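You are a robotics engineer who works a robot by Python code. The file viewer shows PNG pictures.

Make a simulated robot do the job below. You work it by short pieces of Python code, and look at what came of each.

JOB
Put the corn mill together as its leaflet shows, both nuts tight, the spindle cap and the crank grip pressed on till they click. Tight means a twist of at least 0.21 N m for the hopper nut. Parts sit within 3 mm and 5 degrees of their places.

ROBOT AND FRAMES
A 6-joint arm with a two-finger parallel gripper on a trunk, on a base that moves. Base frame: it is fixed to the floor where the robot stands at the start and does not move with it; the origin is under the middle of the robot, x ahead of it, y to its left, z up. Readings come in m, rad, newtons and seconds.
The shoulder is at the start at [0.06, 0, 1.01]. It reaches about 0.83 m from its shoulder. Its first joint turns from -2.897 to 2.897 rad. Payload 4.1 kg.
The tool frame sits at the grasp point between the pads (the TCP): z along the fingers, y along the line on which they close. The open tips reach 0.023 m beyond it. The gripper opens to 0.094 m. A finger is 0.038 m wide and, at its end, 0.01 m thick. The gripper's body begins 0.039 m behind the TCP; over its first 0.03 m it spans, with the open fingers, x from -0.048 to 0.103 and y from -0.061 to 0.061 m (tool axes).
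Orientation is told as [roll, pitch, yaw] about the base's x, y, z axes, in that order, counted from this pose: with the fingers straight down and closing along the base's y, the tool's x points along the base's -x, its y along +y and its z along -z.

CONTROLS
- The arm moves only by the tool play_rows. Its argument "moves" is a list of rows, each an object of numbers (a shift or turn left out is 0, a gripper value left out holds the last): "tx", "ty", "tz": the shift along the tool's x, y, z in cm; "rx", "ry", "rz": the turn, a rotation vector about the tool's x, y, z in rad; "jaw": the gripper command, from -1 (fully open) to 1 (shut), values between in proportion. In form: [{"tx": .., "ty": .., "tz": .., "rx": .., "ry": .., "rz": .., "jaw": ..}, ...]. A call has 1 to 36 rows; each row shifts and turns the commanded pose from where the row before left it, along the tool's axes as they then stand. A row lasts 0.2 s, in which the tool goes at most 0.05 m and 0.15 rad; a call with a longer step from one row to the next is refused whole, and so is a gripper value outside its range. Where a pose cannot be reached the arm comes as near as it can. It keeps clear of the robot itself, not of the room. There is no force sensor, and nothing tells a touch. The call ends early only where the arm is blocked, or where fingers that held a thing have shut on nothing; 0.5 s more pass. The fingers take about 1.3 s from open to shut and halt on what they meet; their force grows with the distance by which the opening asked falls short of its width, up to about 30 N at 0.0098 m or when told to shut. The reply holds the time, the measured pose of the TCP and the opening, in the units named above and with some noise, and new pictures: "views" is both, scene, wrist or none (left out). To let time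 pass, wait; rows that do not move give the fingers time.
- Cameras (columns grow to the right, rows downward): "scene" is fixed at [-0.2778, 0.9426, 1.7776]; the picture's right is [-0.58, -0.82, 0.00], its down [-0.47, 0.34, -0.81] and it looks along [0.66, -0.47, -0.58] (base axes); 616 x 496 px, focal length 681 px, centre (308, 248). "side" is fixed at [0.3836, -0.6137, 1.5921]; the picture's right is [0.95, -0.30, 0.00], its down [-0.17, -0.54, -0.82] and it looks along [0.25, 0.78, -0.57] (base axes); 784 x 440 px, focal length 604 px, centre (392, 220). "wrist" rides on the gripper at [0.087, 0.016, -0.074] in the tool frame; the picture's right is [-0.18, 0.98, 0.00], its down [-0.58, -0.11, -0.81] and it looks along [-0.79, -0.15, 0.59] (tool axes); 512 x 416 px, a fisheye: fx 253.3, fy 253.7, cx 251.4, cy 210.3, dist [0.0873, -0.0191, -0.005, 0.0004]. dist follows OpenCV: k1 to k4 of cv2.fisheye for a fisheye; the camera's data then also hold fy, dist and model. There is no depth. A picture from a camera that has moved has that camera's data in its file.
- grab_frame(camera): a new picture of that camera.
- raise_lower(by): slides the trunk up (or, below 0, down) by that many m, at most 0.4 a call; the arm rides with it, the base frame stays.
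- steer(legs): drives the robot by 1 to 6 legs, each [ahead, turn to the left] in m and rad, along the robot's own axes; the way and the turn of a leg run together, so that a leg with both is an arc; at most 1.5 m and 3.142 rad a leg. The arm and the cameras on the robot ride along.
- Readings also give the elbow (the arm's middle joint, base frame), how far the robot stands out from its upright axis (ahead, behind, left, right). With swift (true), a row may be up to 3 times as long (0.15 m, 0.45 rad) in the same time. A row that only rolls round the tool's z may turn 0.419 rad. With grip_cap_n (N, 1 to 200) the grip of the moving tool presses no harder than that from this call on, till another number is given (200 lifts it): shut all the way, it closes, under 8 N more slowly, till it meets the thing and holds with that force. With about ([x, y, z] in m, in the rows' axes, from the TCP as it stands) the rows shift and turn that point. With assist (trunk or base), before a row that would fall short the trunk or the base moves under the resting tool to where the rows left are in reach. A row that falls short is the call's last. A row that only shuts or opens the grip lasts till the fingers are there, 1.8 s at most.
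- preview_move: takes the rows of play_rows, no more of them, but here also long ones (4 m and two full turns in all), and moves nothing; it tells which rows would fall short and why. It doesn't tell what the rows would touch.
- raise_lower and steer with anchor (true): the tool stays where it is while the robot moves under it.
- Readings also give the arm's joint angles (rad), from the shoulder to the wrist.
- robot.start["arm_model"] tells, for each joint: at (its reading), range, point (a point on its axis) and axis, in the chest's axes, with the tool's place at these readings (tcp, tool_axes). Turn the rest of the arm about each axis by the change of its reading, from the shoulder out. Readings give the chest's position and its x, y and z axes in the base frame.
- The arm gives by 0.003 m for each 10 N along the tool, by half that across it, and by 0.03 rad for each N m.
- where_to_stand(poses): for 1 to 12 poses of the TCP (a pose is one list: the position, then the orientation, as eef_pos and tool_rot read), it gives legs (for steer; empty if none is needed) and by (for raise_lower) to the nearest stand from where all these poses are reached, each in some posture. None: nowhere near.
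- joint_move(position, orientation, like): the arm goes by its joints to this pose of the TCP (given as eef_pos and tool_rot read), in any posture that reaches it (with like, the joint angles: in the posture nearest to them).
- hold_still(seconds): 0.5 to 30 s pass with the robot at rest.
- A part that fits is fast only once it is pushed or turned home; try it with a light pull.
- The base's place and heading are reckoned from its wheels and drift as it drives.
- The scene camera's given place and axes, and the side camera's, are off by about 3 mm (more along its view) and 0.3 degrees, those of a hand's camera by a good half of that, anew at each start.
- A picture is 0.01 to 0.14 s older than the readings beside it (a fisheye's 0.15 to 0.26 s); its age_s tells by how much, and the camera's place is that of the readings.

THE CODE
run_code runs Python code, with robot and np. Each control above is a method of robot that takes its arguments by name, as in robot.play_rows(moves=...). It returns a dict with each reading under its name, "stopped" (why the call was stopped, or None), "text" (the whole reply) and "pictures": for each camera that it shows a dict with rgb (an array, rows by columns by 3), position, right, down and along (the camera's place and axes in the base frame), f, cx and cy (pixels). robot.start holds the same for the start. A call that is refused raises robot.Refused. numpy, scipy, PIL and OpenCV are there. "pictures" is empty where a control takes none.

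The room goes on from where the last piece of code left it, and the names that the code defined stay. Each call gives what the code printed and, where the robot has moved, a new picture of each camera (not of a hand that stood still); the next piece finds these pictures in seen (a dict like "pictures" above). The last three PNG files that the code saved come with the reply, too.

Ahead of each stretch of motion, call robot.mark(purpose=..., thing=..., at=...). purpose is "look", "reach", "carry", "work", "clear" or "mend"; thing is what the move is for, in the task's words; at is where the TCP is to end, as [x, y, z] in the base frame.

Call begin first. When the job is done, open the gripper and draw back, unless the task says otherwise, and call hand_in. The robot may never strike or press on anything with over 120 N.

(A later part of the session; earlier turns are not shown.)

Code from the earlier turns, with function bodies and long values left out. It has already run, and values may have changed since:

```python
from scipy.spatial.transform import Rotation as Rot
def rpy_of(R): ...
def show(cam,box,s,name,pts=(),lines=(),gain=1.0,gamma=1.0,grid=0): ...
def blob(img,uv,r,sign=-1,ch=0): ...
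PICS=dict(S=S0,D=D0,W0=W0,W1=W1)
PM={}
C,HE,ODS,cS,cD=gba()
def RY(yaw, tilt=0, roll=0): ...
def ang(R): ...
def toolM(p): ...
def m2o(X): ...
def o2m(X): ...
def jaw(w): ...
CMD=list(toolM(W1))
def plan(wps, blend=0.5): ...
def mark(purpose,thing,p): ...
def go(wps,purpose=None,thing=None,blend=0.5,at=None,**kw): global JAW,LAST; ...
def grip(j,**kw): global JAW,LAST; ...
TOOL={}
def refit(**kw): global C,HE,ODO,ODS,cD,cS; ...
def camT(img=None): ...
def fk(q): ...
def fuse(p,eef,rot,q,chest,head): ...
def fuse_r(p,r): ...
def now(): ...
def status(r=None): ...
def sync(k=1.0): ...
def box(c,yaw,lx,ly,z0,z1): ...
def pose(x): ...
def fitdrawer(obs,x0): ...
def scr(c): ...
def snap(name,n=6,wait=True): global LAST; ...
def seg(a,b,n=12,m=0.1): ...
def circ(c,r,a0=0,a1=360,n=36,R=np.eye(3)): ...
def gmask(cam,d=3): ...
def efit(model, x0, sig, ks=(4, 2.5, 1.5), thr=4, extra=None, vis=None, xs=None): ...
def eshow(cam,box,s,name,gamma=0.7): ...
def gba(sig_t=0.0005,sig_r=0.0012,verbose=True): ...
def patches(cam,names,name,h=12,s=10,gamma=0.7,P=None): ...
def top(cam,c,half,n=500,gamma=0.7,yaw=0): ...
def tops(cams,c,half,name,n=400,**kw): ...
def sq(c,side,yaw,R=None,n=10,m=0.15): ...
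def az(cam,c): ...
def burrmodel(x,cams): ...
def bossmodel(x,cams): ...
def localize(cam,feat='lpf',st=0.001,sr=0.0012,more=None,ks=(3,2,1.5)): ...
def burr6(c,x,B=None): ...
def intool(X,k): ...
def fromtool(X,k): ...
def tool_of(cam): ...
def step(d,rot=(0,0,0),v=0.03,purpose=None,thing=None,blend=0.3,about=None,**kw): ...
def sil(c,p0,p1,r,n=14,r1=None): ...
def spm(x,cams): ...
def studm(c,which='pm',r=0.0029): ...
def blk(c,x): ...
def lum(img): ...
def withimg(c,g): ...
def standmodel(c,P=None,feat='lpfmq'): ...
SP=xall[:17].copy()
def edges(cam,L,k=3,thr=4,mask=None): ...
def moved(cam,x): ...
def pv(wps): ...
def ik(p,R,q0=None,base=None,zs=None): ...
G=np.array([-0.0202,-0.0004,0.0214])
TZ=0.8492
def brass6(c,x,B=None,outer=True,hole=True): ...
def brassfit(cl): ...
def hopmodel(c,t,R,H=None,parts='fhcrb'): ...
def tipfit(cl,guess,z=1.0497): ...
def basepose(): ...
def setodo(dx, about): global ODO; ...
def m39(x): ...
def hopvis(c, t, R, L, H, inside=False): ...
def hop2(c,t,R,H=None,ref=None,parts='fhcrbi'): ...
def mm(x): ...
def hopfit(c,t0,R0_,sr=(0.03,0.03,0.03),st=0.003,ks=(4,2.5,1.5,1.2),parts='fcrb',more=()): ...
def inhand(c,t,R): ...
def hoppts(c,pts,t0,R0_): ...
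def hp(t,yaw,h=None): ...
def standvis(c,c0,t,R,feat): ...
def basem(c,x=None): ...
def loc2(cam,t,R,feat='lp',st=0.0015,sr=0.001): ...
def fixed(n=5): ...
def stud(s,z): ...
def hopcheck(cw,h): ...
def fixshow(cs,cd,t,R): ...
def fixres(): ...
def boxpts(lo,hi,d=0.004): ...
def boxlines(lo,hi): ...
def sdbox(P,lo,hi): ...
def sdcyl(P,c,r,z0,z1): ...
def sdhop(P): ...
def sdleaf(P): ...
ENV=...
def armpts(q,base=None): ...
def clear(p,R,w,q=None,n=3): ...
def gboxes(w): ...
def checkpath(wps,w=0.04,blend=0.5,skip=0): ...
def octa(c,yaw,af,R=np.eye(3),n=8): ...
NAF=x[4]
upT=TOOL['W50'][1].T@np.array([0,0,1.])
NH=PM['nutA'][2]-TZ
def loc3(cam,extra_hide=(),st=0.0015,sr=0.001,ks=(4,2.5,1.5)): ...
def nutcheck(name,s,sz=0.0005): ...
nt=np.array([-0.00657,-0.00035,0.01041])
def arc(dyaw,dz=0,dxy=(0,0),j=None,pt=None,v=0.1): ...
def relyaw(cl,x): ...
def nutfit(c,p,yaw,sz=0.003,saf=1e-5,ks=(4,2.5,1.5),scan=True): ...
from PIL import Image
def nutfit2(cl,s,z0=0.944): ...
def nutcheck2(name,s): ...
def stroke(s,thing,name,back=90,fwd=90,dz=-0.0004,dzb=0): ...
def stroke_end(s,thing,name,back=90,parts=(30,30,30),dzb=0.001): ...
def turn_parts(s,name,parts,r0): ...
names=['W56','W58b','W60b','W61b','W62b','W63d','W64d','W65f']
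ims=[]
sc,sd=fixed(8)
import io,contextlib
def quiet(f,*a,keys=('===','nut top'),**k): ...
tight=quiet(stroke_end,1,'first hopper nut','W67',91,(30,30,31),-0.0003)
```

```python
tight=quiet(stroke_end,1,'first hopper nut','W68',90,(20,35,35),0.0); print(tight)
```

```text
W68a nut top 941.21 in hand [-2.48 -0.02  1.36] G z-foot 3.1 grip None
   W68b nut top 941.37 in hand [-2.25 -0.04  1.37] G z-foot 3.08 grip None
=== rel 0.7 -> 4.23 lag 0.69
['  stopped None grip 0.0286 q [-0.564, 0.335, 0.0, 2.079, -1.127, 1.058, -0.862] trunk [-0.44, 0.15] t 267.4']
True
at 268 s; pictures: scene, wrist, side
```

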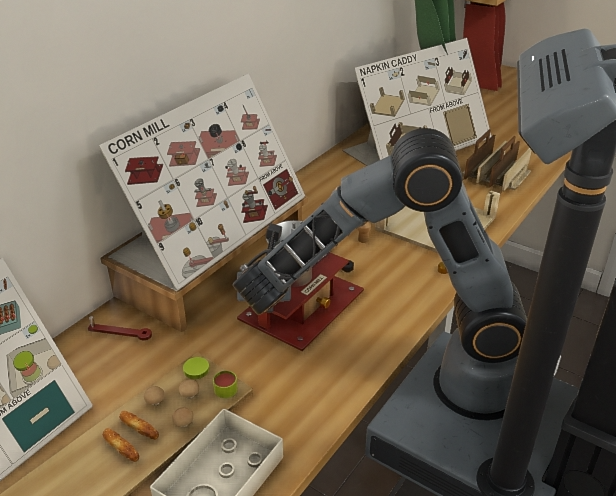

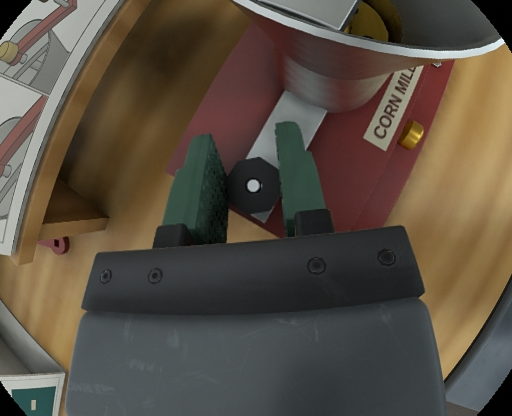

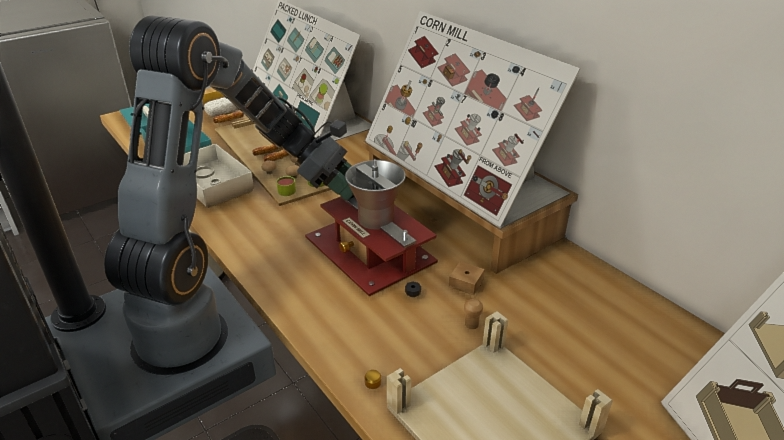

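```python
turn_parts(1,'W69',(7,),0.7)
```

```text
tool [-0.0008  0.0965  0.9563] [119.09 -51.98  -0.06] err mm [ 1.27 -0.86  1.12] deg [ 0.03 -0.02  1.13] spread [-2.5 -0.3  0.1 -0.3 -0.4  0.2]
  stopped None grip 0.0281 q [-0.564, 0.377, 0.0, 2.014, -1.047, 1.138, -0.846] trunk [-0.44, 0.15] t 268.8
tool [-0.0008  0.0965  0.9562] [118.94 -52.03  -0.05] err mm [ 1.34 -0.79  1.1 ] deg [-0.01 -0.04  0.98] spread [-2.5 -0.3  0.1 -0.1 -0.   0.1]
loc [-0.66 -1.08 -0.76  1.21 -0.17 -0.42] n 121 rms 0.28 [0.15 0.12 0.12]
nut [  0.8   92.34 940.94] yaw -237.16 rel 3.89 n 44 rms 0.22
   W69b nut top 940.94 in hand [-2.48  0.02  1.64] G z-foot 2.99 grip None
=== rel 0.7 -> 3.89 lag 0.95
at 269 s; pictures: scene, wrist, side
```

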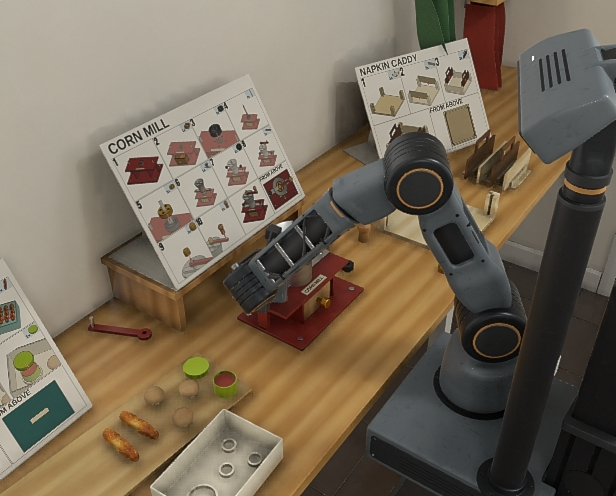

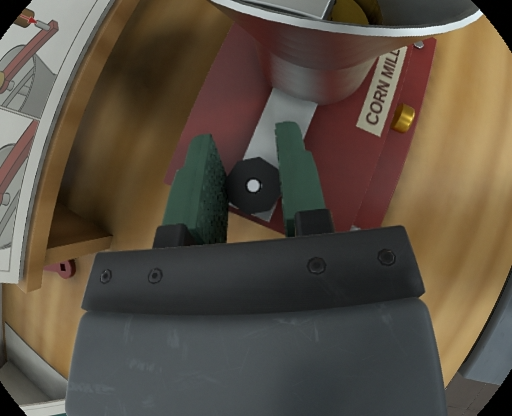

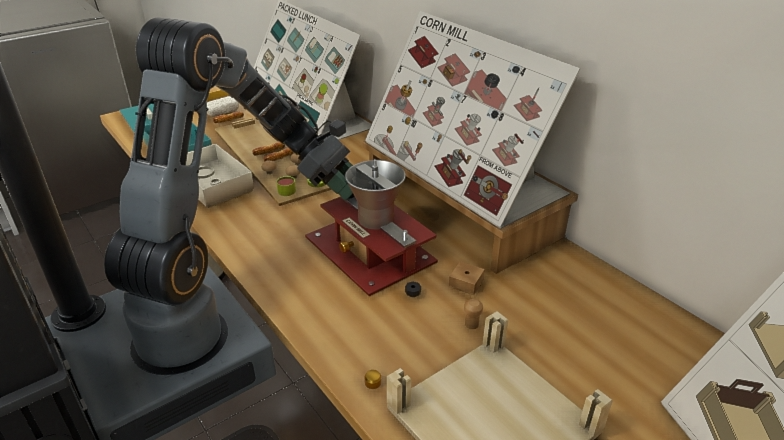

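```python
mark('clear','first hopper nut',CMD[0]); grip(jaw(0.042)); cl,x=nutcheck2('W70',1); t,R=tool_of(cl); print('lag',np.degrees(Rot.from_matrix(R@CMD[1].T).as_rotvec()))
print(robot.start['arm_model'])
print(PM)
for k,c in C.items():
    uv=c.proj(np.array(PM['nutB']));
    if 5<uv[0]<507 and 5<uv[1]<411 and c.img.shape[1]==512 and not gmask(c)[int(uv[1]),int(uv[0])]: print(k,uv.round(),np.linalg.norm(c.t-PM['nutB']).round(3),end='; ')
```

```text
tool [-0.0021  0.0947  0.9566] [117.9  -52.01  -0.03] err mm [ 0.03 -2.67  1.47] deg [ 0.   -0.02 -0.07] spread [-1.3 -0.7  1.1  0.6 -0.6  0.2]
  stopped None grip 0.0424 q [-0.56, 0.382, 0.0, 2.005, -1.035, 1.152, -0.843] trunk [-0.44, 0.15] t 270.2
tool [-0.0022  0.0951  0.9566] [117.95 -52.01  -0.03] err mm [-0.05 -2.26  1.47] deg [ 0.   -0.02 -0.03] spread [-1.3 -0.7  1.1  0.2  0.1  0.2]
loc [-0.02 -1.19 -0.85  1.08 -0.13 -0.66] n 114 rms 0.28 [0.16 0.12 0.12]
nut [  0.59  92.56 941.44] yaw -237.03 rel 5.04 n 58 rms 0.25
   W70 nut top 941.44 in hand [-3.12 -1.39  0.43] G z-foot 3.26 grip None
lag [ 0.0642 -0.0248 -0.0648]
{'at': [0.18466, 0.02391, 0.0, 1.39085, -0.00017, 1.72648, -0.18378], 'range': [[-2.86234, 2.86234], [-1.46608, 2.05949], [0.0, 0.0], [0.03491, 2.56563], [-2.86234, 2.86234], [-2.00713, 2.00713], [-3.00197, 3.00197]], 'point': [[0.06, 0.0, -0.1608], [0.06, 0.0, 0.0001], [0.0622, -0.0005, 0.0937], [0.103, -0.0081, 0.3113], [0.2021, -0.0266, 0.3638], [0.4245, -0.0681, 0.3994], [0.4245, -0.0682, 0.3294]], 'axis': [[0.0, 0.0, -1.0], [0.1836, 0.983, 0.0], [0.0, 0.0, 0.0], [0.1836, 0.983, 0.0], [0.9711, -0.1814, 0.1554], [0.1836, 0.983, -0.0002], [0.0003, -0.0002, -1.0]], 'slides': [False, False, False, False, False, False, False], 'tcp': [0.4246, -0.0682, 0.2224], 'tool_axes': [[-1.0, 0.0009, -0.0003],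 [0.0009, 1.0, -0.0002], [0.0003, -0.0002, -1.0]]}
{'sc_fm': array([-0.0793, -0.0944,  0.8602]), 'sc_fp': array([-0.0793,  0.0955,  0.8602]), 'boss': array([0.001 , 0.0009, 0.9337]), 'h_f': array([-0.0265,  0.0007,  0.9182]), 'h_m': array([ 0.0011, -0.0267,  0.9182]), 'h_b': array([0.0287, 0.0009, 0.9182]), 'h_p': array([0.0011, 0.0283, 0.9182]), 'st_p': array([0.001 , 0.0923, 0.9408]), 'st_m': array([ 0.0014, -0.0911,  0.9408]), 'nutA': array([-0.1392, -0.2378,  0.8681]), 'nutB': array([-0.0301, -0.1552,  0.8679]), 'burr': array([-0.1671, -0.1459,  0.8678]), 'cap': array([-0.2068, -0.2768,  0.866 ]), 'dr_fm': array([-0.2131, -0.0673,  0.8963]), 'dr_bm': array([-0.1241, -0.0665,  0.8948]), 'dr_bp': array([-0.125 ,  0.0378,  0.8943]), 'dr_fp': array([-0.2141,  0.0368,  0.8948]), 'spin_top': array([ 0.07  , -0.1925,  0.9912]), 'hop': array([ 0.199 , -0.3879,  0.9467]), 'foot_m': array([ 0.1394, -0.4585,  0.8554]), 'brass': array([-0.1952,  0.2436,  0.8652]), 'lb_fp': array([-0.055 ,  0.0358,  0.918 ]), 'lb_bp': array([-0.0387,  0.0356,  0.918 ]), 'lb_fm': array([-0.0544, -0.0348,  0.918 ]), 'lb_bm': array([-0.0386, -0.0351,  0.918 ]), 'knob': array([-0.1709,  0.0642,  0.8774])}
W0 [380. 123.] 0.588; W1 [149.  59.] 0.496; W9 [ 96. 245.] 0.252; W13 [71. 93.] 0.261; W14 [ 56. 106.] 0.246; W15 [ 58. 109.] 0.246; W16 [ 56. 111.] 0.242; W17 [ 47. 120.] 0.234; W22 [99. 64.] 0.309; W23 [96. 67.] 0.303; W24 [88. 75.] 0.288; W25 [86. 74.] 0.285; W38 [384.  12.] 0.262; W39 [473.  54.] 0.303; W51 [461.  60.] 0.328; W51b [461.  60.] 0.328; W52 [466.  55.] 0.322; W53 [470.  53.] 0.318; W54 [471.  50.] 0.315; W55 [472.  50.] 0.315; W56 [135.   7.] 0.335; W57a [473.  49.] 0.315; W57b [135.   5.] 0.335; W58a [473.  50.] 0.315; W58b [134.   7.] 0.334; W59a [473.  52.] 0.314; W59b [134.  10.]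 0.334; W60a [478.  57.] 0.314; W60b [134.   5.] 0.334; W61a [479.  58.] 0.313; W61b [135.   6.] 0.335; W62a [480.  57.] 0.313; W62b [132.   6.] 0.334; W63a [474.  50.] 0.314; W63d [135.   6.] 0.334; W64a [472.  47.] 0.314; W65a [475.  51.] 0.312; W65f [134.   6.] 0.333; W66a [473.  52.] 0.315; W66d [134.   7.] 0.334; W67a [477.  54.] 0.314; W68a [475.  53.] 0.314;
at 271 s; pictures: scene, wrist, side
```

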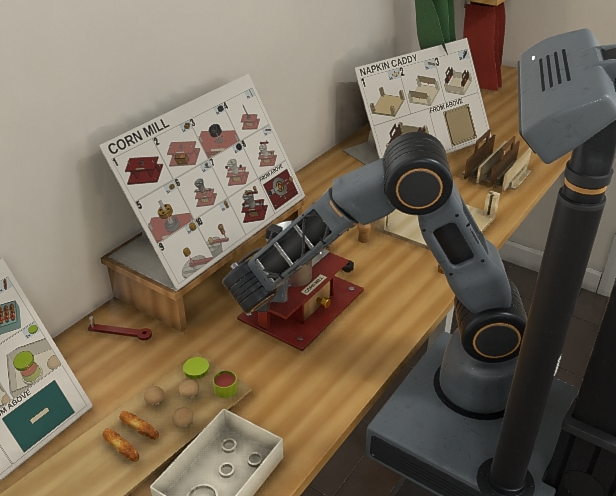

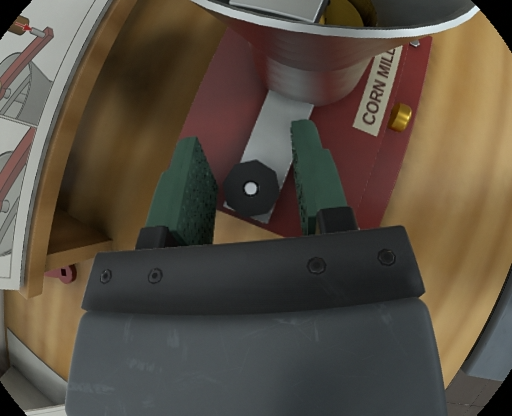

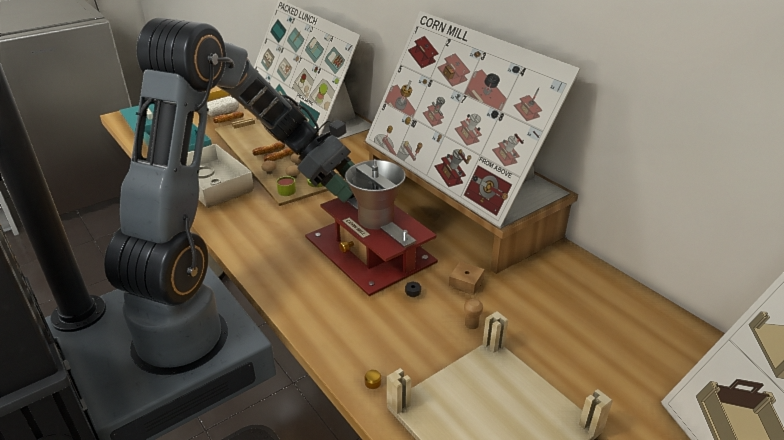

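```python
for k in ['W9','W13','W14','W16','W17','W24','W25','W39','W62a']:
    print(k,end=' '); x=nutfit(C[k],PM['nutB'],-125,0.0005)
tops([C['W9'],C['W17'],C['W25'],C['W62a']],PM['nutB'],0.03,'a.png',gamma=0.6)
print(ENV.keys())
for yaw in range(-90,-160,-10):
    R=RY(yaw,-52); p=np.r_[PM['nutB'][:2],TZ+0.0025]-R@G; q,e=ik(p,R,[0.5,0.4,0,2,1,1.1,0.8]); print(yaw,q,e,clear(p,R,0.045,q,4))
```

```text
W9 nut [ -30.15 -155.56  867.8 ] yaw -151.02 rel -15.63 n 43 rms 0.23
W13 nut [ -29.5  -155.12  867.86] yaw -107.16 rel -17.11 n 32 rms 0.11
W14 nut [ -29.61 -154.64  867.89] yaw -149.71 rel -15.18 n 19 rms 0.13
W16 nut [ -29.63 -156.29  867.99] yaw -108.0 rel -18.01 n 16 rms 0.21
W17 nut [ -34.18 -155.97  867.91] yaw -135.62 rel -0.62 n 11 rms 0.2
W24 nut [ -29.94 -156.18  868.09] yaw -105.26 rel -15.34 n 41 rms 0.2
W25 nut [ -29.16 -155.92  868.02] yaw -104.69 rel -14.81 n 42 rms 0.18
W39 nut [ -30.14 -155.15  868.05] yaw -105.72 rel 1.77 n 61 rms 0.23
W62a numpy/_core/fromnumeric.py:3860: RuntimeWarning: Mean of empty slice.
  return _methods._mean(a, axis=axis, dtype=dtype,
numpy/_core/_methods.py:144: RuntimeWarning: invalid value encountered in scalar divide
  ret = ret.dtype.type(ret / rcount)
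nut [ -30.15 -155.18  867.9 ] yaw -105.0 rel 18.05 n 0 rms nan
dict_keys(['hop', 'plate', 'feet', 'base', 'knob', 'shelf', 'leaf', 'table', 'block', 'grip', 'caddy', 'wall'])
-90 [0.67 0.73 0.   1.69 0.68 1.43 0.55] 0.0 [('table', 2.3), ('grip', 4.1), ('caddy', 16.6), ('block', 17.0)]
-100 [0.7  0.68 0.   1.79 0.78 1.33 0.59] 0.0 [('table', 2.3), ('plate', 13.2), ('grip', 13.6), ('caddy', 17.3)]
-110 [0.72 0.63 0.   1.88 0.89 1.23 0.62] 0.0 [('table', 2.3), ('plate', 8.9), ('grip', 11.5), ('base', 17.8)]
-120 [0.74 0.58 0.   1.98 1.02 1.13 0.64] 0.0 [('table', 2.3), ('plate', 5.6), ('base', 14.6), ('grip', 19.6)]
-130 [0.75 0.53 0.   2.08 1.16 1.03 0.63] 0.0 [('table', 2.3), ('plate', 3.5), ('base', 11.8), ('feet', 28.6)]
-140 [0.75 0.48 0.   2.17 1.32 0.94 0.62] 0.0 [('table', 2.3), ('plate', 2.7), ('base', 9.6), ('feet', 25.5)]
-150 [0.73 0.43 0.   2.26 1.52 0.85 0.58] 0.0 [('table', 2.3), ('plate', 3.1), ('base', 8.1), ('feet', 22.1)]
at 271 s; pictures: a.png
```

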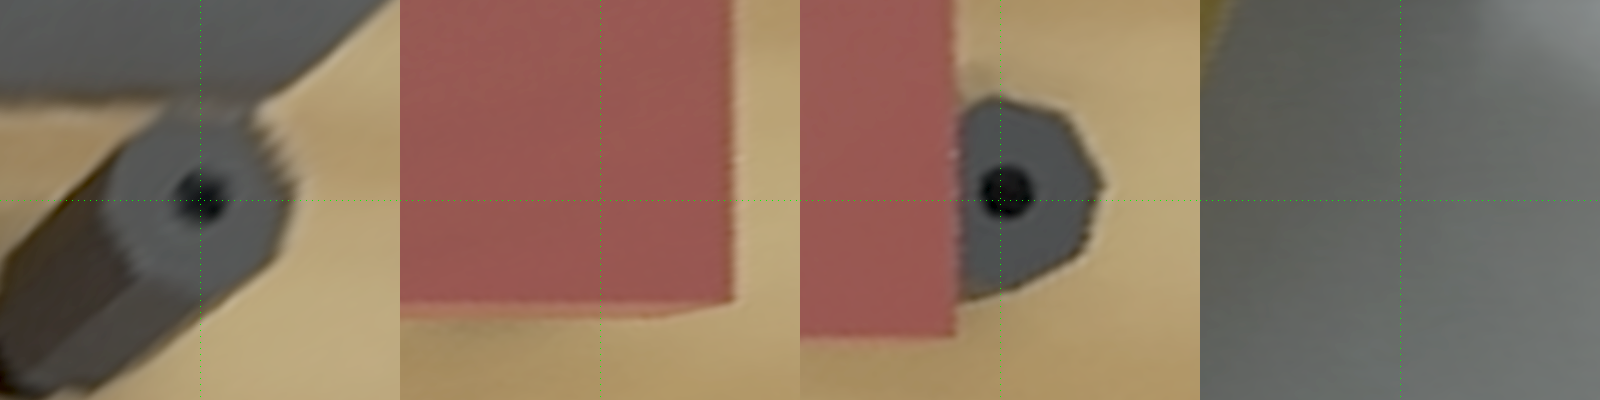

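```python
Rb=RY(-105.5,-52); pB=np.r_[-0.0300,-0.1554,TZ+0.0025]-Rb@G; print(pB)
p0=CMD[0]
W1=[(p0+[-0.008,0.02,0.025],RY(116,-52),0.08),((-0.02,0.135,1.03),RY(95,-40),0.15),((-0.035,0.10,1.10),RY(50,-14),0.2),((-0.04,0.0,1.12),RY(0,-4),0.2),((-0.04,-0.12,1.10),RY(-48,-16),0.2),((-0.036,-0.18,1.0),RY(-95,-46),0.2),(pB+[-0.003,-0.01,0.06],Rb,0.15),(pB+[0,0,0.022],Rb,0.08)]
checkpath(W1,0.045,0.5,skip=2)
rows,path,_=plan(W1,0.5); q=None
for i,(p,R) in enumerate(path):
    q,e=ik(p,R,q)
    if i%3==0 or i>len(path)-6: print(i,p.round(3),ang(R),q,clear(p,R,0.045,q,3))
```

```text
[-0.0308 -0.1598  0.8808]
38 rows; q [0.71 0.6  0.   1.84 0.83 1.31 0.65] 0.0 [('plate', (10.9, 37)), ('table', (24.3, 37)), ('feet', (24.7, 2)), ('grip', (28.1, 37)), ('hop', (32.6, 2)), ('block', (44.8, 34))]
0 [-0.003  0.099  0.958] [117.8 -52.   -0. ] [-0.57  0.38  0.    2.   -1.03  1.16 -0.84] [('feet', 6.3), ('plate', 10.5), ('hop', 23.0)]
3 [-0.012  0.121  0.991] [110.7  -49.19  -0.61] [-0.61  0.36  0.    1.9  -0.87  1.29 -0.89] [('hop', 38.0), ('feet', 40.6), ('plate', 43.1)]
6 [-0.021  0.131  1.036] [ 89.96 -37.64  -1.41] [-0.55  0.33  0.    1.7  -0.56  1.49 -0.87] [('hop', 43.1), ('feet', 86.0), ('plate', 89.6)]
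9 [-0.028  0.115  1.069] [ 68.47 -25.32  -2.83] [-0.44  0.25  0.    1.64 -0.34  1.54 -0.71] [('hop', 43.7), ('arm-table', 111.0), ('feet', 117.9)]
12 [-0.035  0.094  1.099] [ 48.07 -14.29  -0.72] [-0.3   0.17  0.    1.64 -0.14  1.55 -0.51] [('hop', 57.4), ('arm-table', 111.0), ('feet', 148.4)]
15 [-0.038  0.05   1.11 ] [24.61 -8.95 -1.12] [-0.16  0.09  0.    1.68 -0.06  1.51 -0.26] [('hop', 40.7), ('arm-table', 111.0), ('feet', 161.3)]
18 [-0.04   0.001  1.118] [ 1.09 -5.1  -0.05] [-0.    0.04  0.    1.71 -0.    1.48 -0.01] [('hop', 50.3), ('arm-table', 111.0), ('feet', 169.9)]
21 [-0.04  -0.056  1.111] [-22.19  -9.59   1.29] [0.18 0.09 0.   1.68 0.06 1.53 0.21] [('hop', 45.6), ('arm-table', 111.0), ('feet', 161.8)]
24 [-0.04  -0.112  1.098] [-45.43 -15.97   0.81] [0.36 0.19 0.   1.61 0.13 1.59 0.43] [('hop', 64.7), ('arm-table', 111.0), ('feet', 147.8)]
27 [-0.038 -0.144  1.06 ] [-65.03 -27.79   3.39] [0.51 0.3  0.   1.62 0.33 1.59 0.58] [('hop', 57.6), ('arm-table', 111.0), ('feet', 112.9)]
30 [-0.037 -0.17   1.016] [-85.77 -41.15   2.31] [0.66 0.42 0.   1.66 0.55 1.56 0.72] [('hop', 80.2), ('feet', 88.1), ('plate', 90.0)]
33 [-0.034 -0.171  0.95 ] [-103.14  -50.72    0.15] [0.73 0.52 0.   1.79 0.76 1.41 0.72] [('plate', 38.5), ('feet', 48.0), ('grip', 54.4)]
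34 [-0.033 -0.167  0.929] [-105.21  -51.84    0.02] [0.73 0.55 0.   1.82 0.81 1.36 0.69] [('plate', 22.1), ('feet', 37.1), ('grip', 41.6)]
35 [-0.032 -0.163  0.915] [-105.5  -52.     0. ] [0.72 0.58 0.   1.83 0.82 1.33 0.67] [('plate', 14.1), ('feet', 32.9), ('grip', 35.3)]
36 [-0.031 -0.161  0.906] [-105.5  -52.     0. ] [0.72 0.6  0.   1.84 0.83 1.32 0.65] [('plate', 11.8), ('table', 27.4), ('grip', 30.0)]
37 [-0.031 -0.16   0.903] [-105.5  -52.     0. ] [0.71 0.6  0.   1.84 0.83 1.31 0.65] [('plate', 10.9), ('table', 24.3), ('grip', 28.1)]
at 271 s; pictures: none, as the robot has not moved
```

```python
W1=[(p0+[-0.008,0.02,0.025],RY(113,-51),0.12,jaw(0.045)),((-0.02,0.135,1.03),RY(95,-40),0.18),((-0.035,0.10,1.10),RY(50,-16),0.2),((-0.04,0.0,1.12),RY(0,-7),0.2),((-0.04,-0.12,1.10),RY(-48,-18),0.2),((-0.036,-0.18,1.0),RY(-92,-46),0.2),(pB+[-0.003,-0.01,0.06],Rb,0.18),(pB+[0,0,0.022],Rb,0.11)]
if checkpath(W1,0.045,0.45,skip=2)>8:
    go(W1,'reach','second hopper nut',blend=0.45,at=pB)
    cw=snap('W71'); xB=nutfit(cw,PM['nutB'],-105.5,0.0005); print(TOOL['W71'][0],ang(TOOL['W71'][1]))
    show(cw,(150,90,360,290),4,'a.png',lines=octa(xB[:3],xB[3],NAF),gamma=0.7)
```

```text
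35 rows; q [0.71 0.6  0.   1.84 0.83 1.31 0.65] 0.0 [('plate', (10.9, 34)), ('table', (24.3, 34)), ('grip', (28.1, 34)), ('feet', (29.8, 34)), ('hop', (38.4, 2)), ('block', (41.1, 32))]
tool [-0.0294 -0.1628  0.9045] [-105.05  -52.07    0.3 ] err mm [ 1.44 -2.99  1.74] deg [ 0.02 -0.2   0.22] spread [-1.7 -1.   0.3 -0.8 -0.4 -0. ]
  stopped None grip 0.0448 q [0.717, 0.607, 0.0, 1.827, 0.827, 1.321, 0.648] trunk [-0.44, 0.15] t 278.2
tool [-0.0295 -0.1631  0.9044] [-105.08  -52.05    0.29] err mm [ 1.29 -3.33  1.65] deg [ 0.   -0.18  0.19] spread [-1.6 -1.1  0.3 -1.  -1.1  0. ]
Traceback (most recent call last):
  File "code80", line 3, in relyaw
    t,R=tool_of(cl); return (np.degrees(x[3])-(np.degrees(np.arctan2(R[1,1],R[0,1]))-90)+22.5)%45-22.5
        ~~~~~~~^^^^
  File "code31", line 3, in tool_of
    ct=camT(); R=cam.R@ct.R.T; return cam.t-R@ct.t,R
  File "code12", line 30, in camT
    c=Cam(W1); c.R=TC_R.copy(); c.t=TC_t+TC_R@HE[:3]; c.R=c.R@Rot.from_rotvec(HE[3:]).as_matrix(); c.img=img; return c
  File "code3", line 10, in __init__
    s.R=orth(np.array([p['right'],p['down'],p['along']]).T); s.t=np.array(p['position'],float)
                       ~^^^^^^^^^
TypeError: list indices must be integers or slices, not str
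at 279 s; pictures: scene, wrist, side
```

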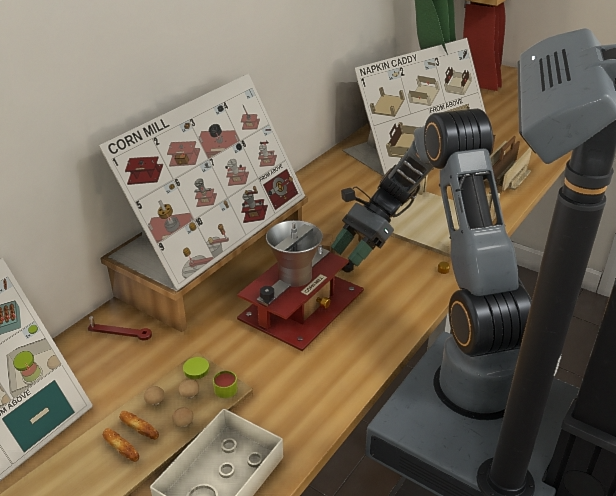

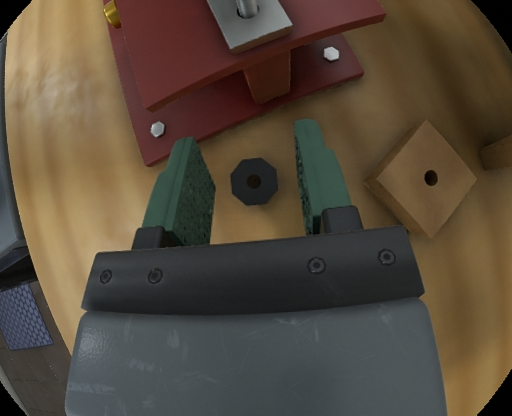

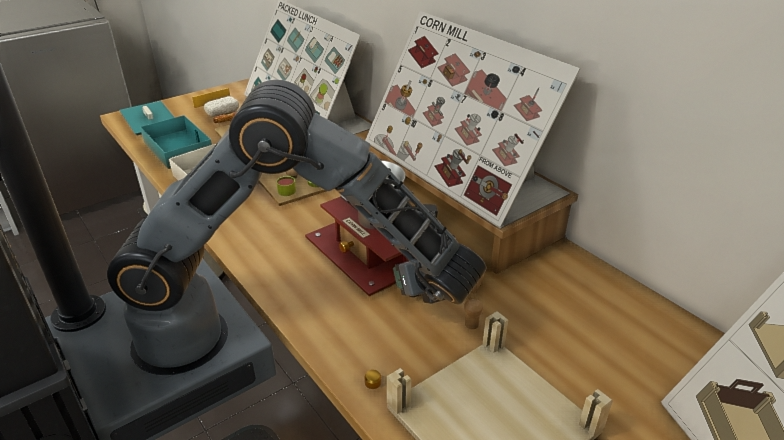

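```python
W1=PICS['W1']
xB=nutfit(cw,PM['nutB'],-105.5,0.002); print(TOOL['W71'][0],ang(TOOL['W71'][1]))
show(cw,(150,90,360,290),4,'a.png',lines=octa(xB[:3],xB[3],NAF),gamma=0.7)
cl=loc3(cw); print(tool_of(cl)[0]); nutfit(cl,PM['nutB'],-105.5,0.002)
sc,sd=fixed(8); show(sc,(235,260,315,330),10,'c.png',gamma=0.6)
```

```text
nut [ -29.8  -154.79  867.91] yaw -106.15 rel -0.84 n 64 rms 0.12
[-0.0295 -0.1631  0.9044] [-105.08  -52.05    0.29]
loc [ 0.26  0.   -1.12 -0.06 -0.04 -0.05] n 19 rms 0.17 [0.13 1.5  0.24]
[-0.0292 -0.1631  0.9033]
nut [ -29.52 -154.81  866.86] yaw -106.28 rel -0.97 n 64 rms 0.12
at 279 s; pictures: a.png, c.png
```

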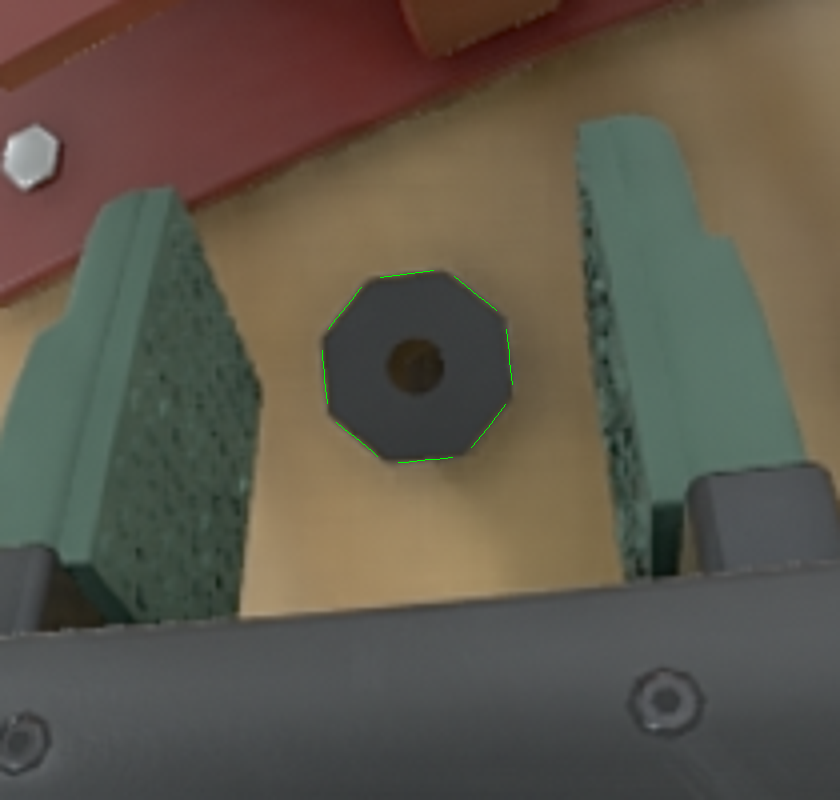

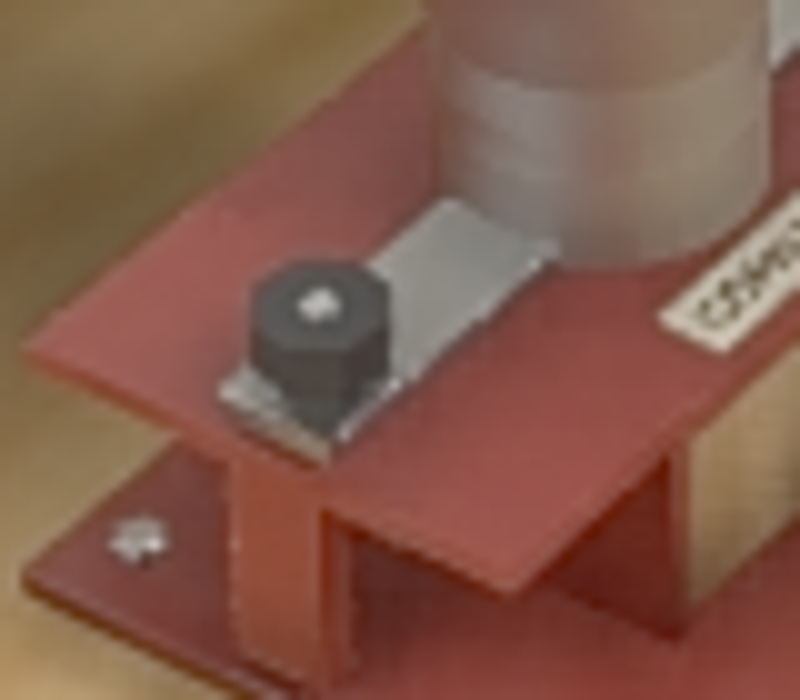

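```python
sync(1.0)
Rb=RY(-106.2,-52); pB=xB[:3]-Rb@nt+[0,0,0.0008]; print(pB,(pB+Rb@G)[2]-TZ)
go([(pB+[0,0,0.012],Rb,0.05),(pB,Rb,0.04)],'reach','second hopper nut',blend=0.3)
grip(1)
cw=snap('W72'); x=nutfit(cw,xB[:3],-106,0.002); t,R=TOOL['W72']; print('in hand',R.T@(x[:3]-t),nt,'up',R.T@[0,0,1],upT)
```

```text
[-0.0306 -0.1589  0.8803] 0.002005347414655634
tool [-0.0312 -0.1579  0.8801] [-105.97  -52.15    0.24] err mm [-0.58  0.98 -0.15] deg [ 0.11 -0.19  0.04] spread [-0.4 -1.1 -2.  -0.8 -0.7 -1. ]
  stopped None grip 0.0448 q [0.714, 0.649, 0.0, 1.852, 0.853, 1.269, 0.604] trunk [-0.44, 0.15] t 279.9
tool [-0.0311 -0.1579  0.8805] [-106.04  -52.08    0.21] err mm [-0.52  0.95  0.21] deg [ 0.04 -0.15 -0.01] spread [-0.5 -1.1 -2.1 -0.9 -0.8 -1.1]
  stopped None grip 0.0284 q [0.714, 0.648, 0.0, 1.852, 0.852, 1.269, 0.606] trunk [-0.44, 0.15] t 280.9
tool [-0.0311 -0.1579  0.8805] [-106.04  -52.08    0.22] err mm [-0.52  0.95  0.21] deg [ 0.04 -0.15 -0.01] spread [-0.4 -1.1 -2.1 -0.9 -0.8 -1.1]
nut [ -30.53 -154.42  868.42] yaw -106.34 rel -0.13 n 44 rms 0.17
in hand [-0.0074 -0.0004  0.0102] [-0.0066 -0.0003  0.0104] up [ 0.7888  0.0023 -0.6146] [ 0.7881 -0.0029 -0.6156]
at 281 s; pictures: scene, wrist, side
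```

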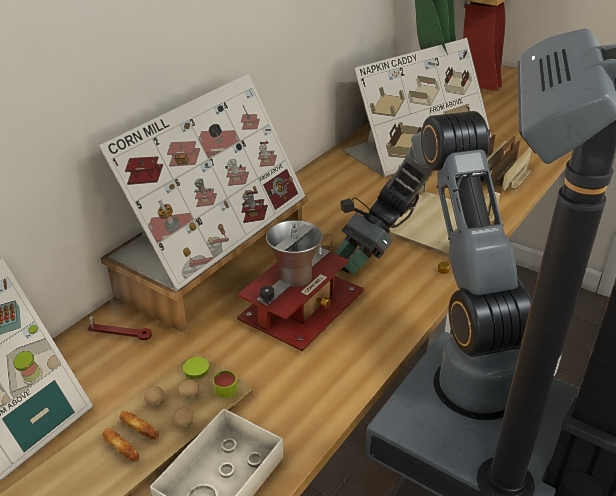

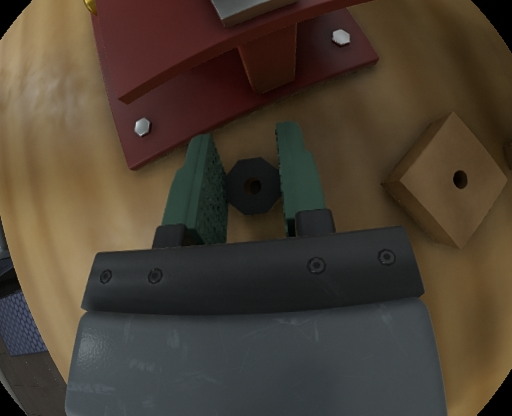

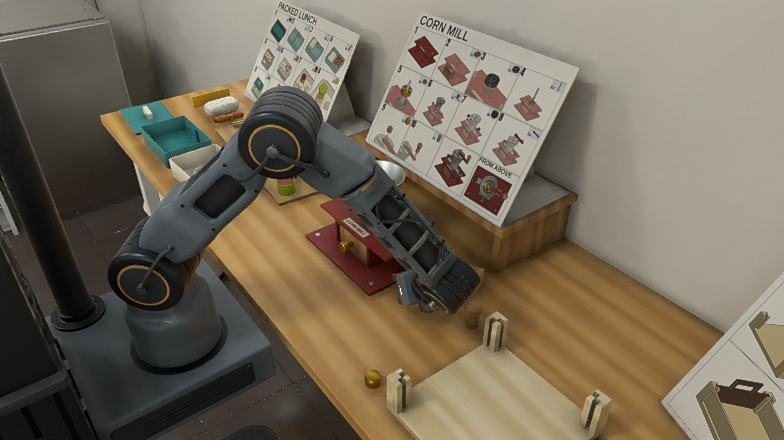

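```python
nt=R.T@(x[:3]-t); upT=R.T@[0,0,1]; nb=nt-NH*upT; print(nt,nb)
def level(Rn,u):
    a=Rn@u; v=np.cross(a,[0,0,1]); return Rot.from_rotvec(v).as_matrix()@Rn
q=None
for yaw in (-50,-56,-70,-100,-130,-146,-150):
    Rn=RY(yaw,-52)
    for dz in (0.003,-0.0185):
        p=stud(-1,SP[13]+dz)-Rn@nb; q,e=ik(p,Rn,q); print(yaw,dz,q,e,clear(p,Rn,0.04,q,5))
Rn=level(RY(-56,-52),upT); ph=stud(-1,SP[13]+0.003)-Rn@nb
WP=[(CMD[0]+[0,-0.002,0.045],None,0.09),((-0.022,-0.15,ph[2]-0.002),RY(-85,-52),0.12),(ph+[-0.003,-0.012,0.008],RY(-60,-52),0.1),(ph+[0,0,0.005],Rn,0.05),(ph,Rn,0.03)]
checkpath(WP,0.028,0.4,skip=1)
rows,path,_=plan(WP,0.4); print([((p+R_@nb)*1000).round().tolist() for p,R_ in path])
```

```text
[-0.0074 -0.0004  0.0102] [-0.0222 -0.0005  0.0218]
-50 0.003 [0.38 0.72 0.   1.38 0.4  1.87 0.45] 0.0 [('hop', 10.3), ('feet', 22.9), ('leaf', 27.4), ('plate', 28.8), ('arm-leaf', 35.8)]
-50 -0.0185 [0.38 0.75 0.   1.39 0.4  1.83 0.43] 0.0 [('feet', 1.4), ('plate', 7.3), ('hop', 15.8), ('leaf', 16.6), ('arm-leaf', 25.8)]
-56 0.003 [0.41 0.69 0.   1.42 0.46 1.82 0.5 ] 0.0 [('hop', 11.8), ('feet', 23.0), ('plate', 28.8), ('leaf', 38.0), ('shelf', 43.7)]
-56 -0.0185 [0.41 0.72 0.   1.43 0.46 1.78 0.48] 0.0 [('feet', 1.9), ('plate', 7.3), ('hop', 17.3), ('leaf', 27.2), ('shelf', 31.2)]
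-70 0.003 [0.46 0.63 0.   1.53 0.59 1.7  0.62] 0.0 [('hop', 17.6), ('feet', 23.3), ('plate', 28.8), ('shelf', 50.2), ('leaf', 54.4)]
-70 -0.0185 [0.46 0.66 0.   1.54 0.58 1.66 0.6 ] 0.0 [('feet', 4.4), ('plate', 7.3), ('hop', 23.1), ('shelf', 41.5), ('leaf', 45.8)]
-100 0.003 [0.54 0.46 0.   1.81 0.85 1.39 0.81] 0.0 [('hop', 21.4), ('feet', 23.3), ('plate', 28.8), ('shelf', 76.3), ('leaf', 81.5)]
-100 -0.0185 [0.54 0.5  0.   1.83 0.85 1.35 0.77] 0.0 [('feet', 4.3), ('plate', 7.3), ('hop', 26.9), ('base', 64.9), ('shelf', 72.9)]
-130 0.003 [0.56 0.27 0.   2.1  1.15 1.03 0.94] 0.0 [('hop', 10.7), ('feet', 22.9), ('plate', 28.8), ('shelf', 77.8), ('leaf', 83.1)]
-130 -0.0185 [0.56 0.31 0.   2.12 1.18 1.   0.87] 0.0 [('feet', 1.4), ('plate', 7.3), ('hop', 16.2), ('base', 64.9), ('knob', 72.9)]
-146 0.003 [0.53 0.17 0.   2.24 1.36 0.81 0.97] 0.0 [('hop', 10.5), ('feet', 22.9), ('plate', 28.8), ('shelf', 79.2), ('knob', 83.3)]
-146 -0.0185 [0.53 0.22 0.   2.26 1.42 0.8  0.88] 0.0 [('feet', 1.4), ('plate', 7.3), ('hop', 16.1), ('base', 64.9), ('knob', 72.1)]
-150 0.003 [0.52 0.14 0.   2.27 1.42 0.76 0.98] 0.0 [('hop', 9.9), ('feet', 22.9), ('plate', 28.8), ('shelf', 80.1), ('knob', 83.5)]
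-150 -0.0185 [0.52 0.2  0.   2.29 1.49 0.75 0.88] 0.0 [('feet', 1.4), ('plate', 7.3), ('hop', 16.9), ('base', 64.9), ('knob', 72.3)]
13 rows; q [0.41 0.69 0.   1.42 0.46 1.82 0.5 ] 0.0 [('plate', (12.8, 1)), ('hop', (13.8, 11)), ('table', (17.7, 1)), ('grip', (22.9, 1)), ('feet', (22.9, 12)), ('leaf', (38.0, 12))]
[[-30.0, -156.0, 854.0], [-30.0, -156.0, 865.0], [-30.0, -157.0, 882.0], [-29.0, -156.0, 899.0], [-27.0, -152.0, 917.0], [-24.0, -147.0, 933.0], [-19.0, -138.0, 944.0], [-13.0, -126.0, 948.0], [-6.0, -112.0, 951.0], [-2.0, -101.0, 952.0], [1.0, -93.0, 949.0], [1.0, -91.0, 946.0], [1.0, -91.0, 945.0]]
at 281 s; pictures: none, as the robot has not moved
```

```python
go(WP,'carry','second hopper nut',blend=0.4,at=ph-[0,0,0.019])
cl,x,e=nutcheck('W73',-1)
show(cl,(190,125,320,255),6,'a.png',lines=octa(x[:3],x[3],NAF)+[circ(stud(-1,SP[13]),0.0037)] ,gamma=0.6)
```

```text
tool [ 0.0025 -0.0921  0.9752] [-55.61 -52.04   0.54] err mm [-1.07  1.3  -0.8 ] deg [ 0.08 -0.18 -0.03] spread [ 0.4  0.4  1.1  0.2 -0.  -0. ]
  stopped None grip 0.0284 q [0.405, 0.689, 0.0, 1.428, 0.463, 1.817, 0.497] trunk [-0.44, 0.15] t 284.4
tool [ 0.0024 -0.0924  0.9753] [-55.73 -52.04   0.48] err mm [-1.15  1.04 -0.66] deg [ 0.06 -0.15 -0.11] spread [ 0.2  0.4  1.   0.3 -0.7 -0.2]
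loc [ 1.33  0.46 -0.78 -1.89  1.75  1.19] n 86 rms 0.29 [0.11 0.13 0.15]
nut [  1.31 -89.4  962.32] yaw -56.21 rel -0.17 n 38 rms 0.16
  slip [-0.1   0.06  0.09] bottom-stud [0.02 1.25 1.59] gap to foot 20.21 z lag -1.41 yaw [-55.85 -52.     0.24]
at 285 s; pictures: scene, wrist, side, a.png
```

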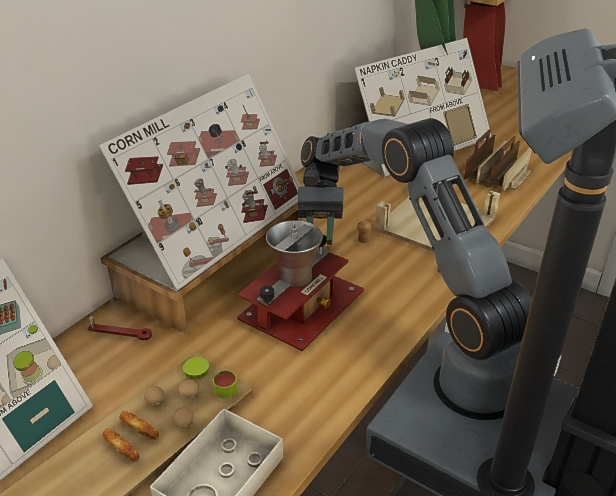

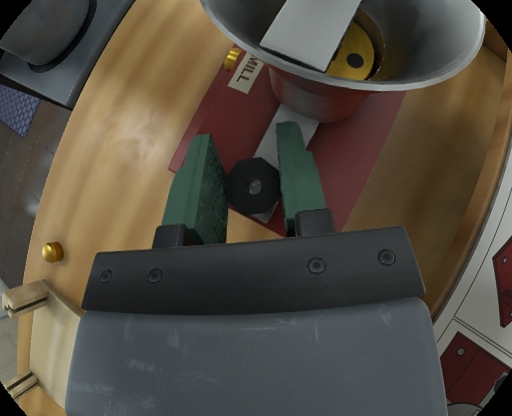

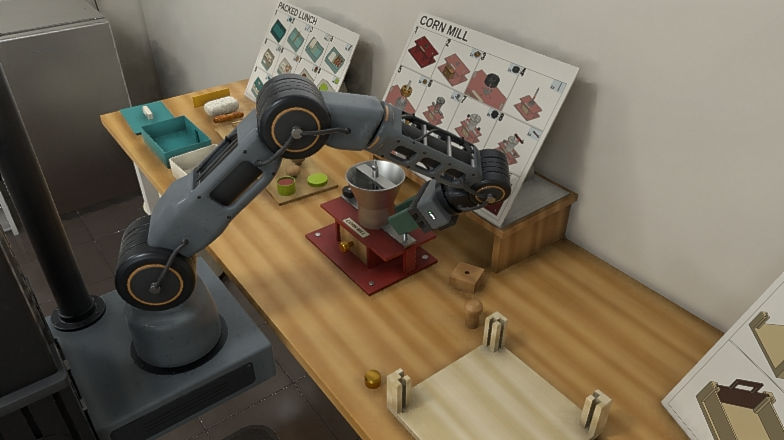

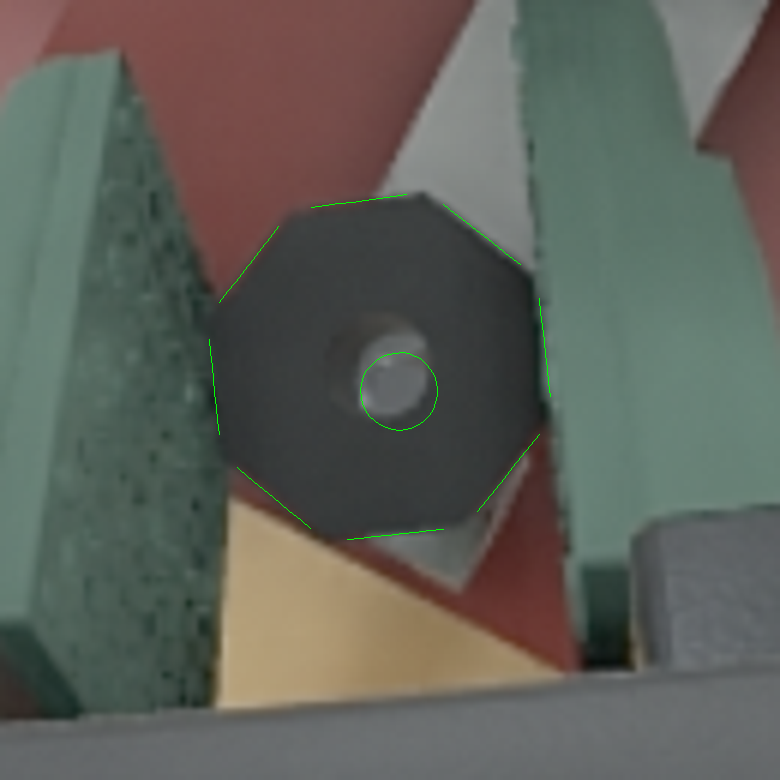

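```python
go([(CMD[0]+[0,-0.0012,-0.0008],None,0.005),(CMD[0]+[0,-0.0012,-0.0045],None,0.008)],blend=0.3)
cl,x,e=nutcheck('W74',-1)
show(cl,(190,125,320,255),6,'a.png',lines=octa(x[:3],x[3],NAF)+[circ(stud(-1,SP[13]),0.0037)] ,gamma=0.6)
```

```text
tool [ 0.0033 -0.094   0.9715] [-55.65 -52.02   0.58] err mm [-0.3   0.6   0.01] deg [ 0.08 -0.22 -0.11] spread [-0.3  0.1 -1.6  0.8 -0.   0. ]
  stopped None grip 0.0284 q [0.408, 0.698, 0.0, 1.422, 0.461, 1.813, 0.494] trunk [-0.44, 0.15] t 286.1
tool [ 0.0031 -0.0939  0.9714] [-55.68 -52.05   0.54] err mm [-0.49  0.75 -0.08] deg [ 0.1  -0.18 -0.11] spread [-0.3  0.1 -1.6  0.3 -0.1 -0.3]
loc [ 1.16  0.21 -0.41 -1.54  1.56  1.43] n 90 rms 0.27 [0.14 0.12 0.14]
nut [  1.85 -91.15 958.97] yaw -56.02 rel 0.01 n 40 rms 0.2
  slip [ 0.04  0.05 -0.08] bottom-stud [ 0.55 -0.43 -1.97] gap to foot 16.65 z lag -0.47 yaw [-55.76 -52.03   0.34]
at 287 s; pictures: scene, wrist, side, a.png
```

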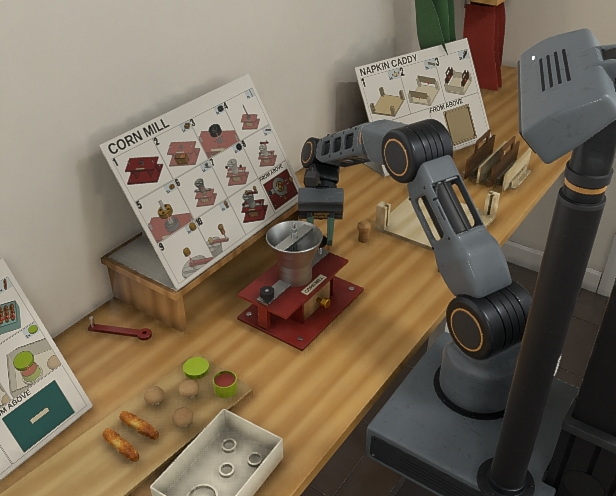

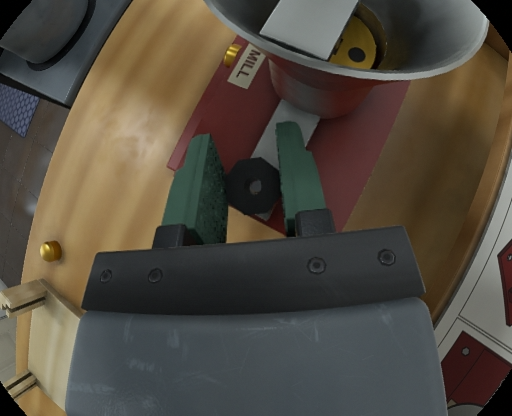

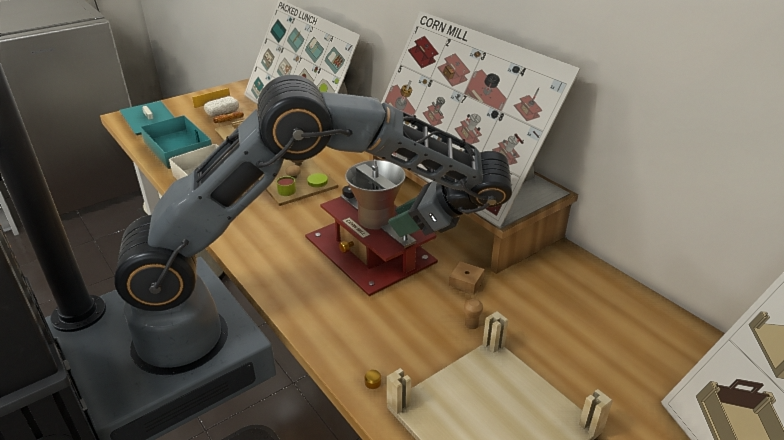

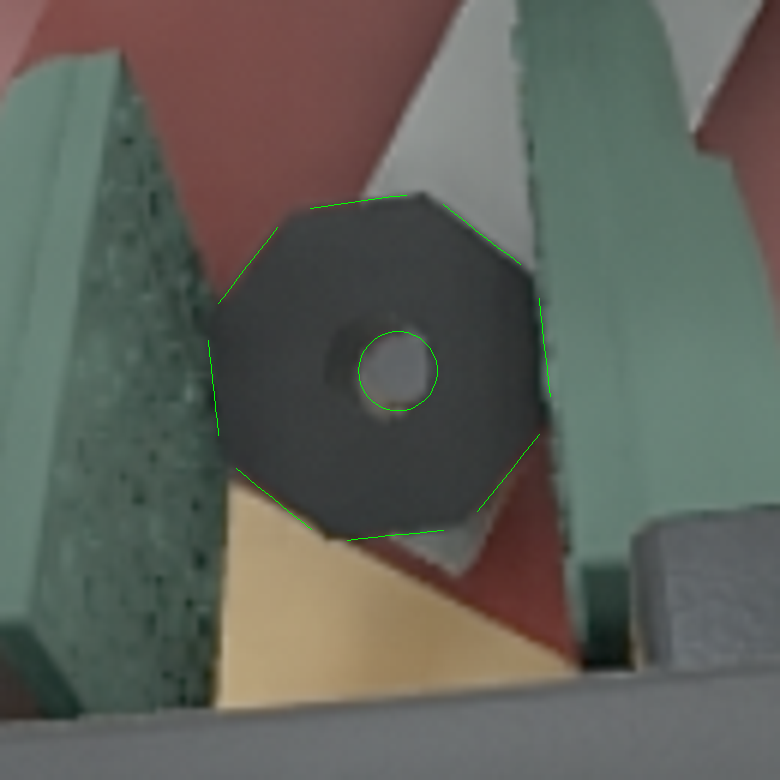

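```python
go([(CMD[0]+[-0.0003,0.0002,-0.001],None,0.008),(CMD[0]+[-0.0003,0.0002,-0.0045],None,0.012)],blend=0.3)
cl,x,e=nutcheck('W75',-1)
if e[2]<-0.0052:
    dz=0.9448-x[2]; step([-e[0]*0.5,-e[1]*0.5,dz],v=0.015); cl,x,e=nutcheck('W76',-1)
```

```text
tool [ 0.0023 -0.0934  0.9682] [-55.67 -52.03   0.51] err mm [-0.94  1.03  1.25] deg [ 0.07 -0.17 -0.08] spread [ 0.2  0.2 -1.5  0.9 -0.5 -1.1]
  stopped None grip 0.0284 q [0.408, 0.702, 0.0, 1.429, 0.459, 1.805, 0.49] trunk [-0.44, 0.15] t 287.6
tool [ 0.0023 -0.0935  0.9681] [-55.69 -52.04   0.5 ] err mm [-0.99  0.98  1.16] deg [ 0.07 -0.16 -0.08] spread [ 0.2  0.3 -1.4  0.8 -0.4 -1.5]
loc [ 1.1   0.19 -1.14 -1.7  -0.35  1.16] n 94 rms 0.29 [0.17 0.12 0.12]
nut [  1.25 -90.73 954.91] yaw -55.89 rel 0.12 n 38 rms 0.22
  slip [ 0.    0.09 -0.04] bottom-stud [-0.05 -0.05 -5.98] gap to foot 12.64 z lag 0.03 yaw [-55.67 -51.95   0.44]
tool [ 0.0027 -0.0936  0.9576] [-55.84 -52.07   0.3 ] err mm [-0.63  0.83  0.73] deg [ 0.02 -0.05 -0.08] spread [-0.3 -0.2 -1.3  0.3 -0.5 -0.1]
  stopped None grip 0.0284 q [0.408, 0.719, 0.0, 1.433, 0.457, 1.787, 0.483] trunk [-0.44, 0.15] t 289.3
tool [ 0.0027 -0.0936  0.9576] [-55.86 -52.01   0.34] err mm [-0.65  0.85  0.71] deg [-0.01 -0.1  -0.13] spread [-0.2 -0.2 -1.3  0.2 -0.5 -0.2]
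loc [ 0.88  0.23 -0.09 -1.22  0.06  1.57] n 97 rms 0.24 [0.17 0.11 0.1 ]
nut [  1.41 -90.74 945.39] yaw -56.0 rel 0.04 n 40 rms 0.23
  slip [-0.02  0.16 -0.06] bottom-stud [  0.01  -0.1  -15.5 ] gap to foot 3.12 z lag 0.62 yaw [-55.83 -51.95   0.27]
at 290 s; pictures: scene, wrist, side
```

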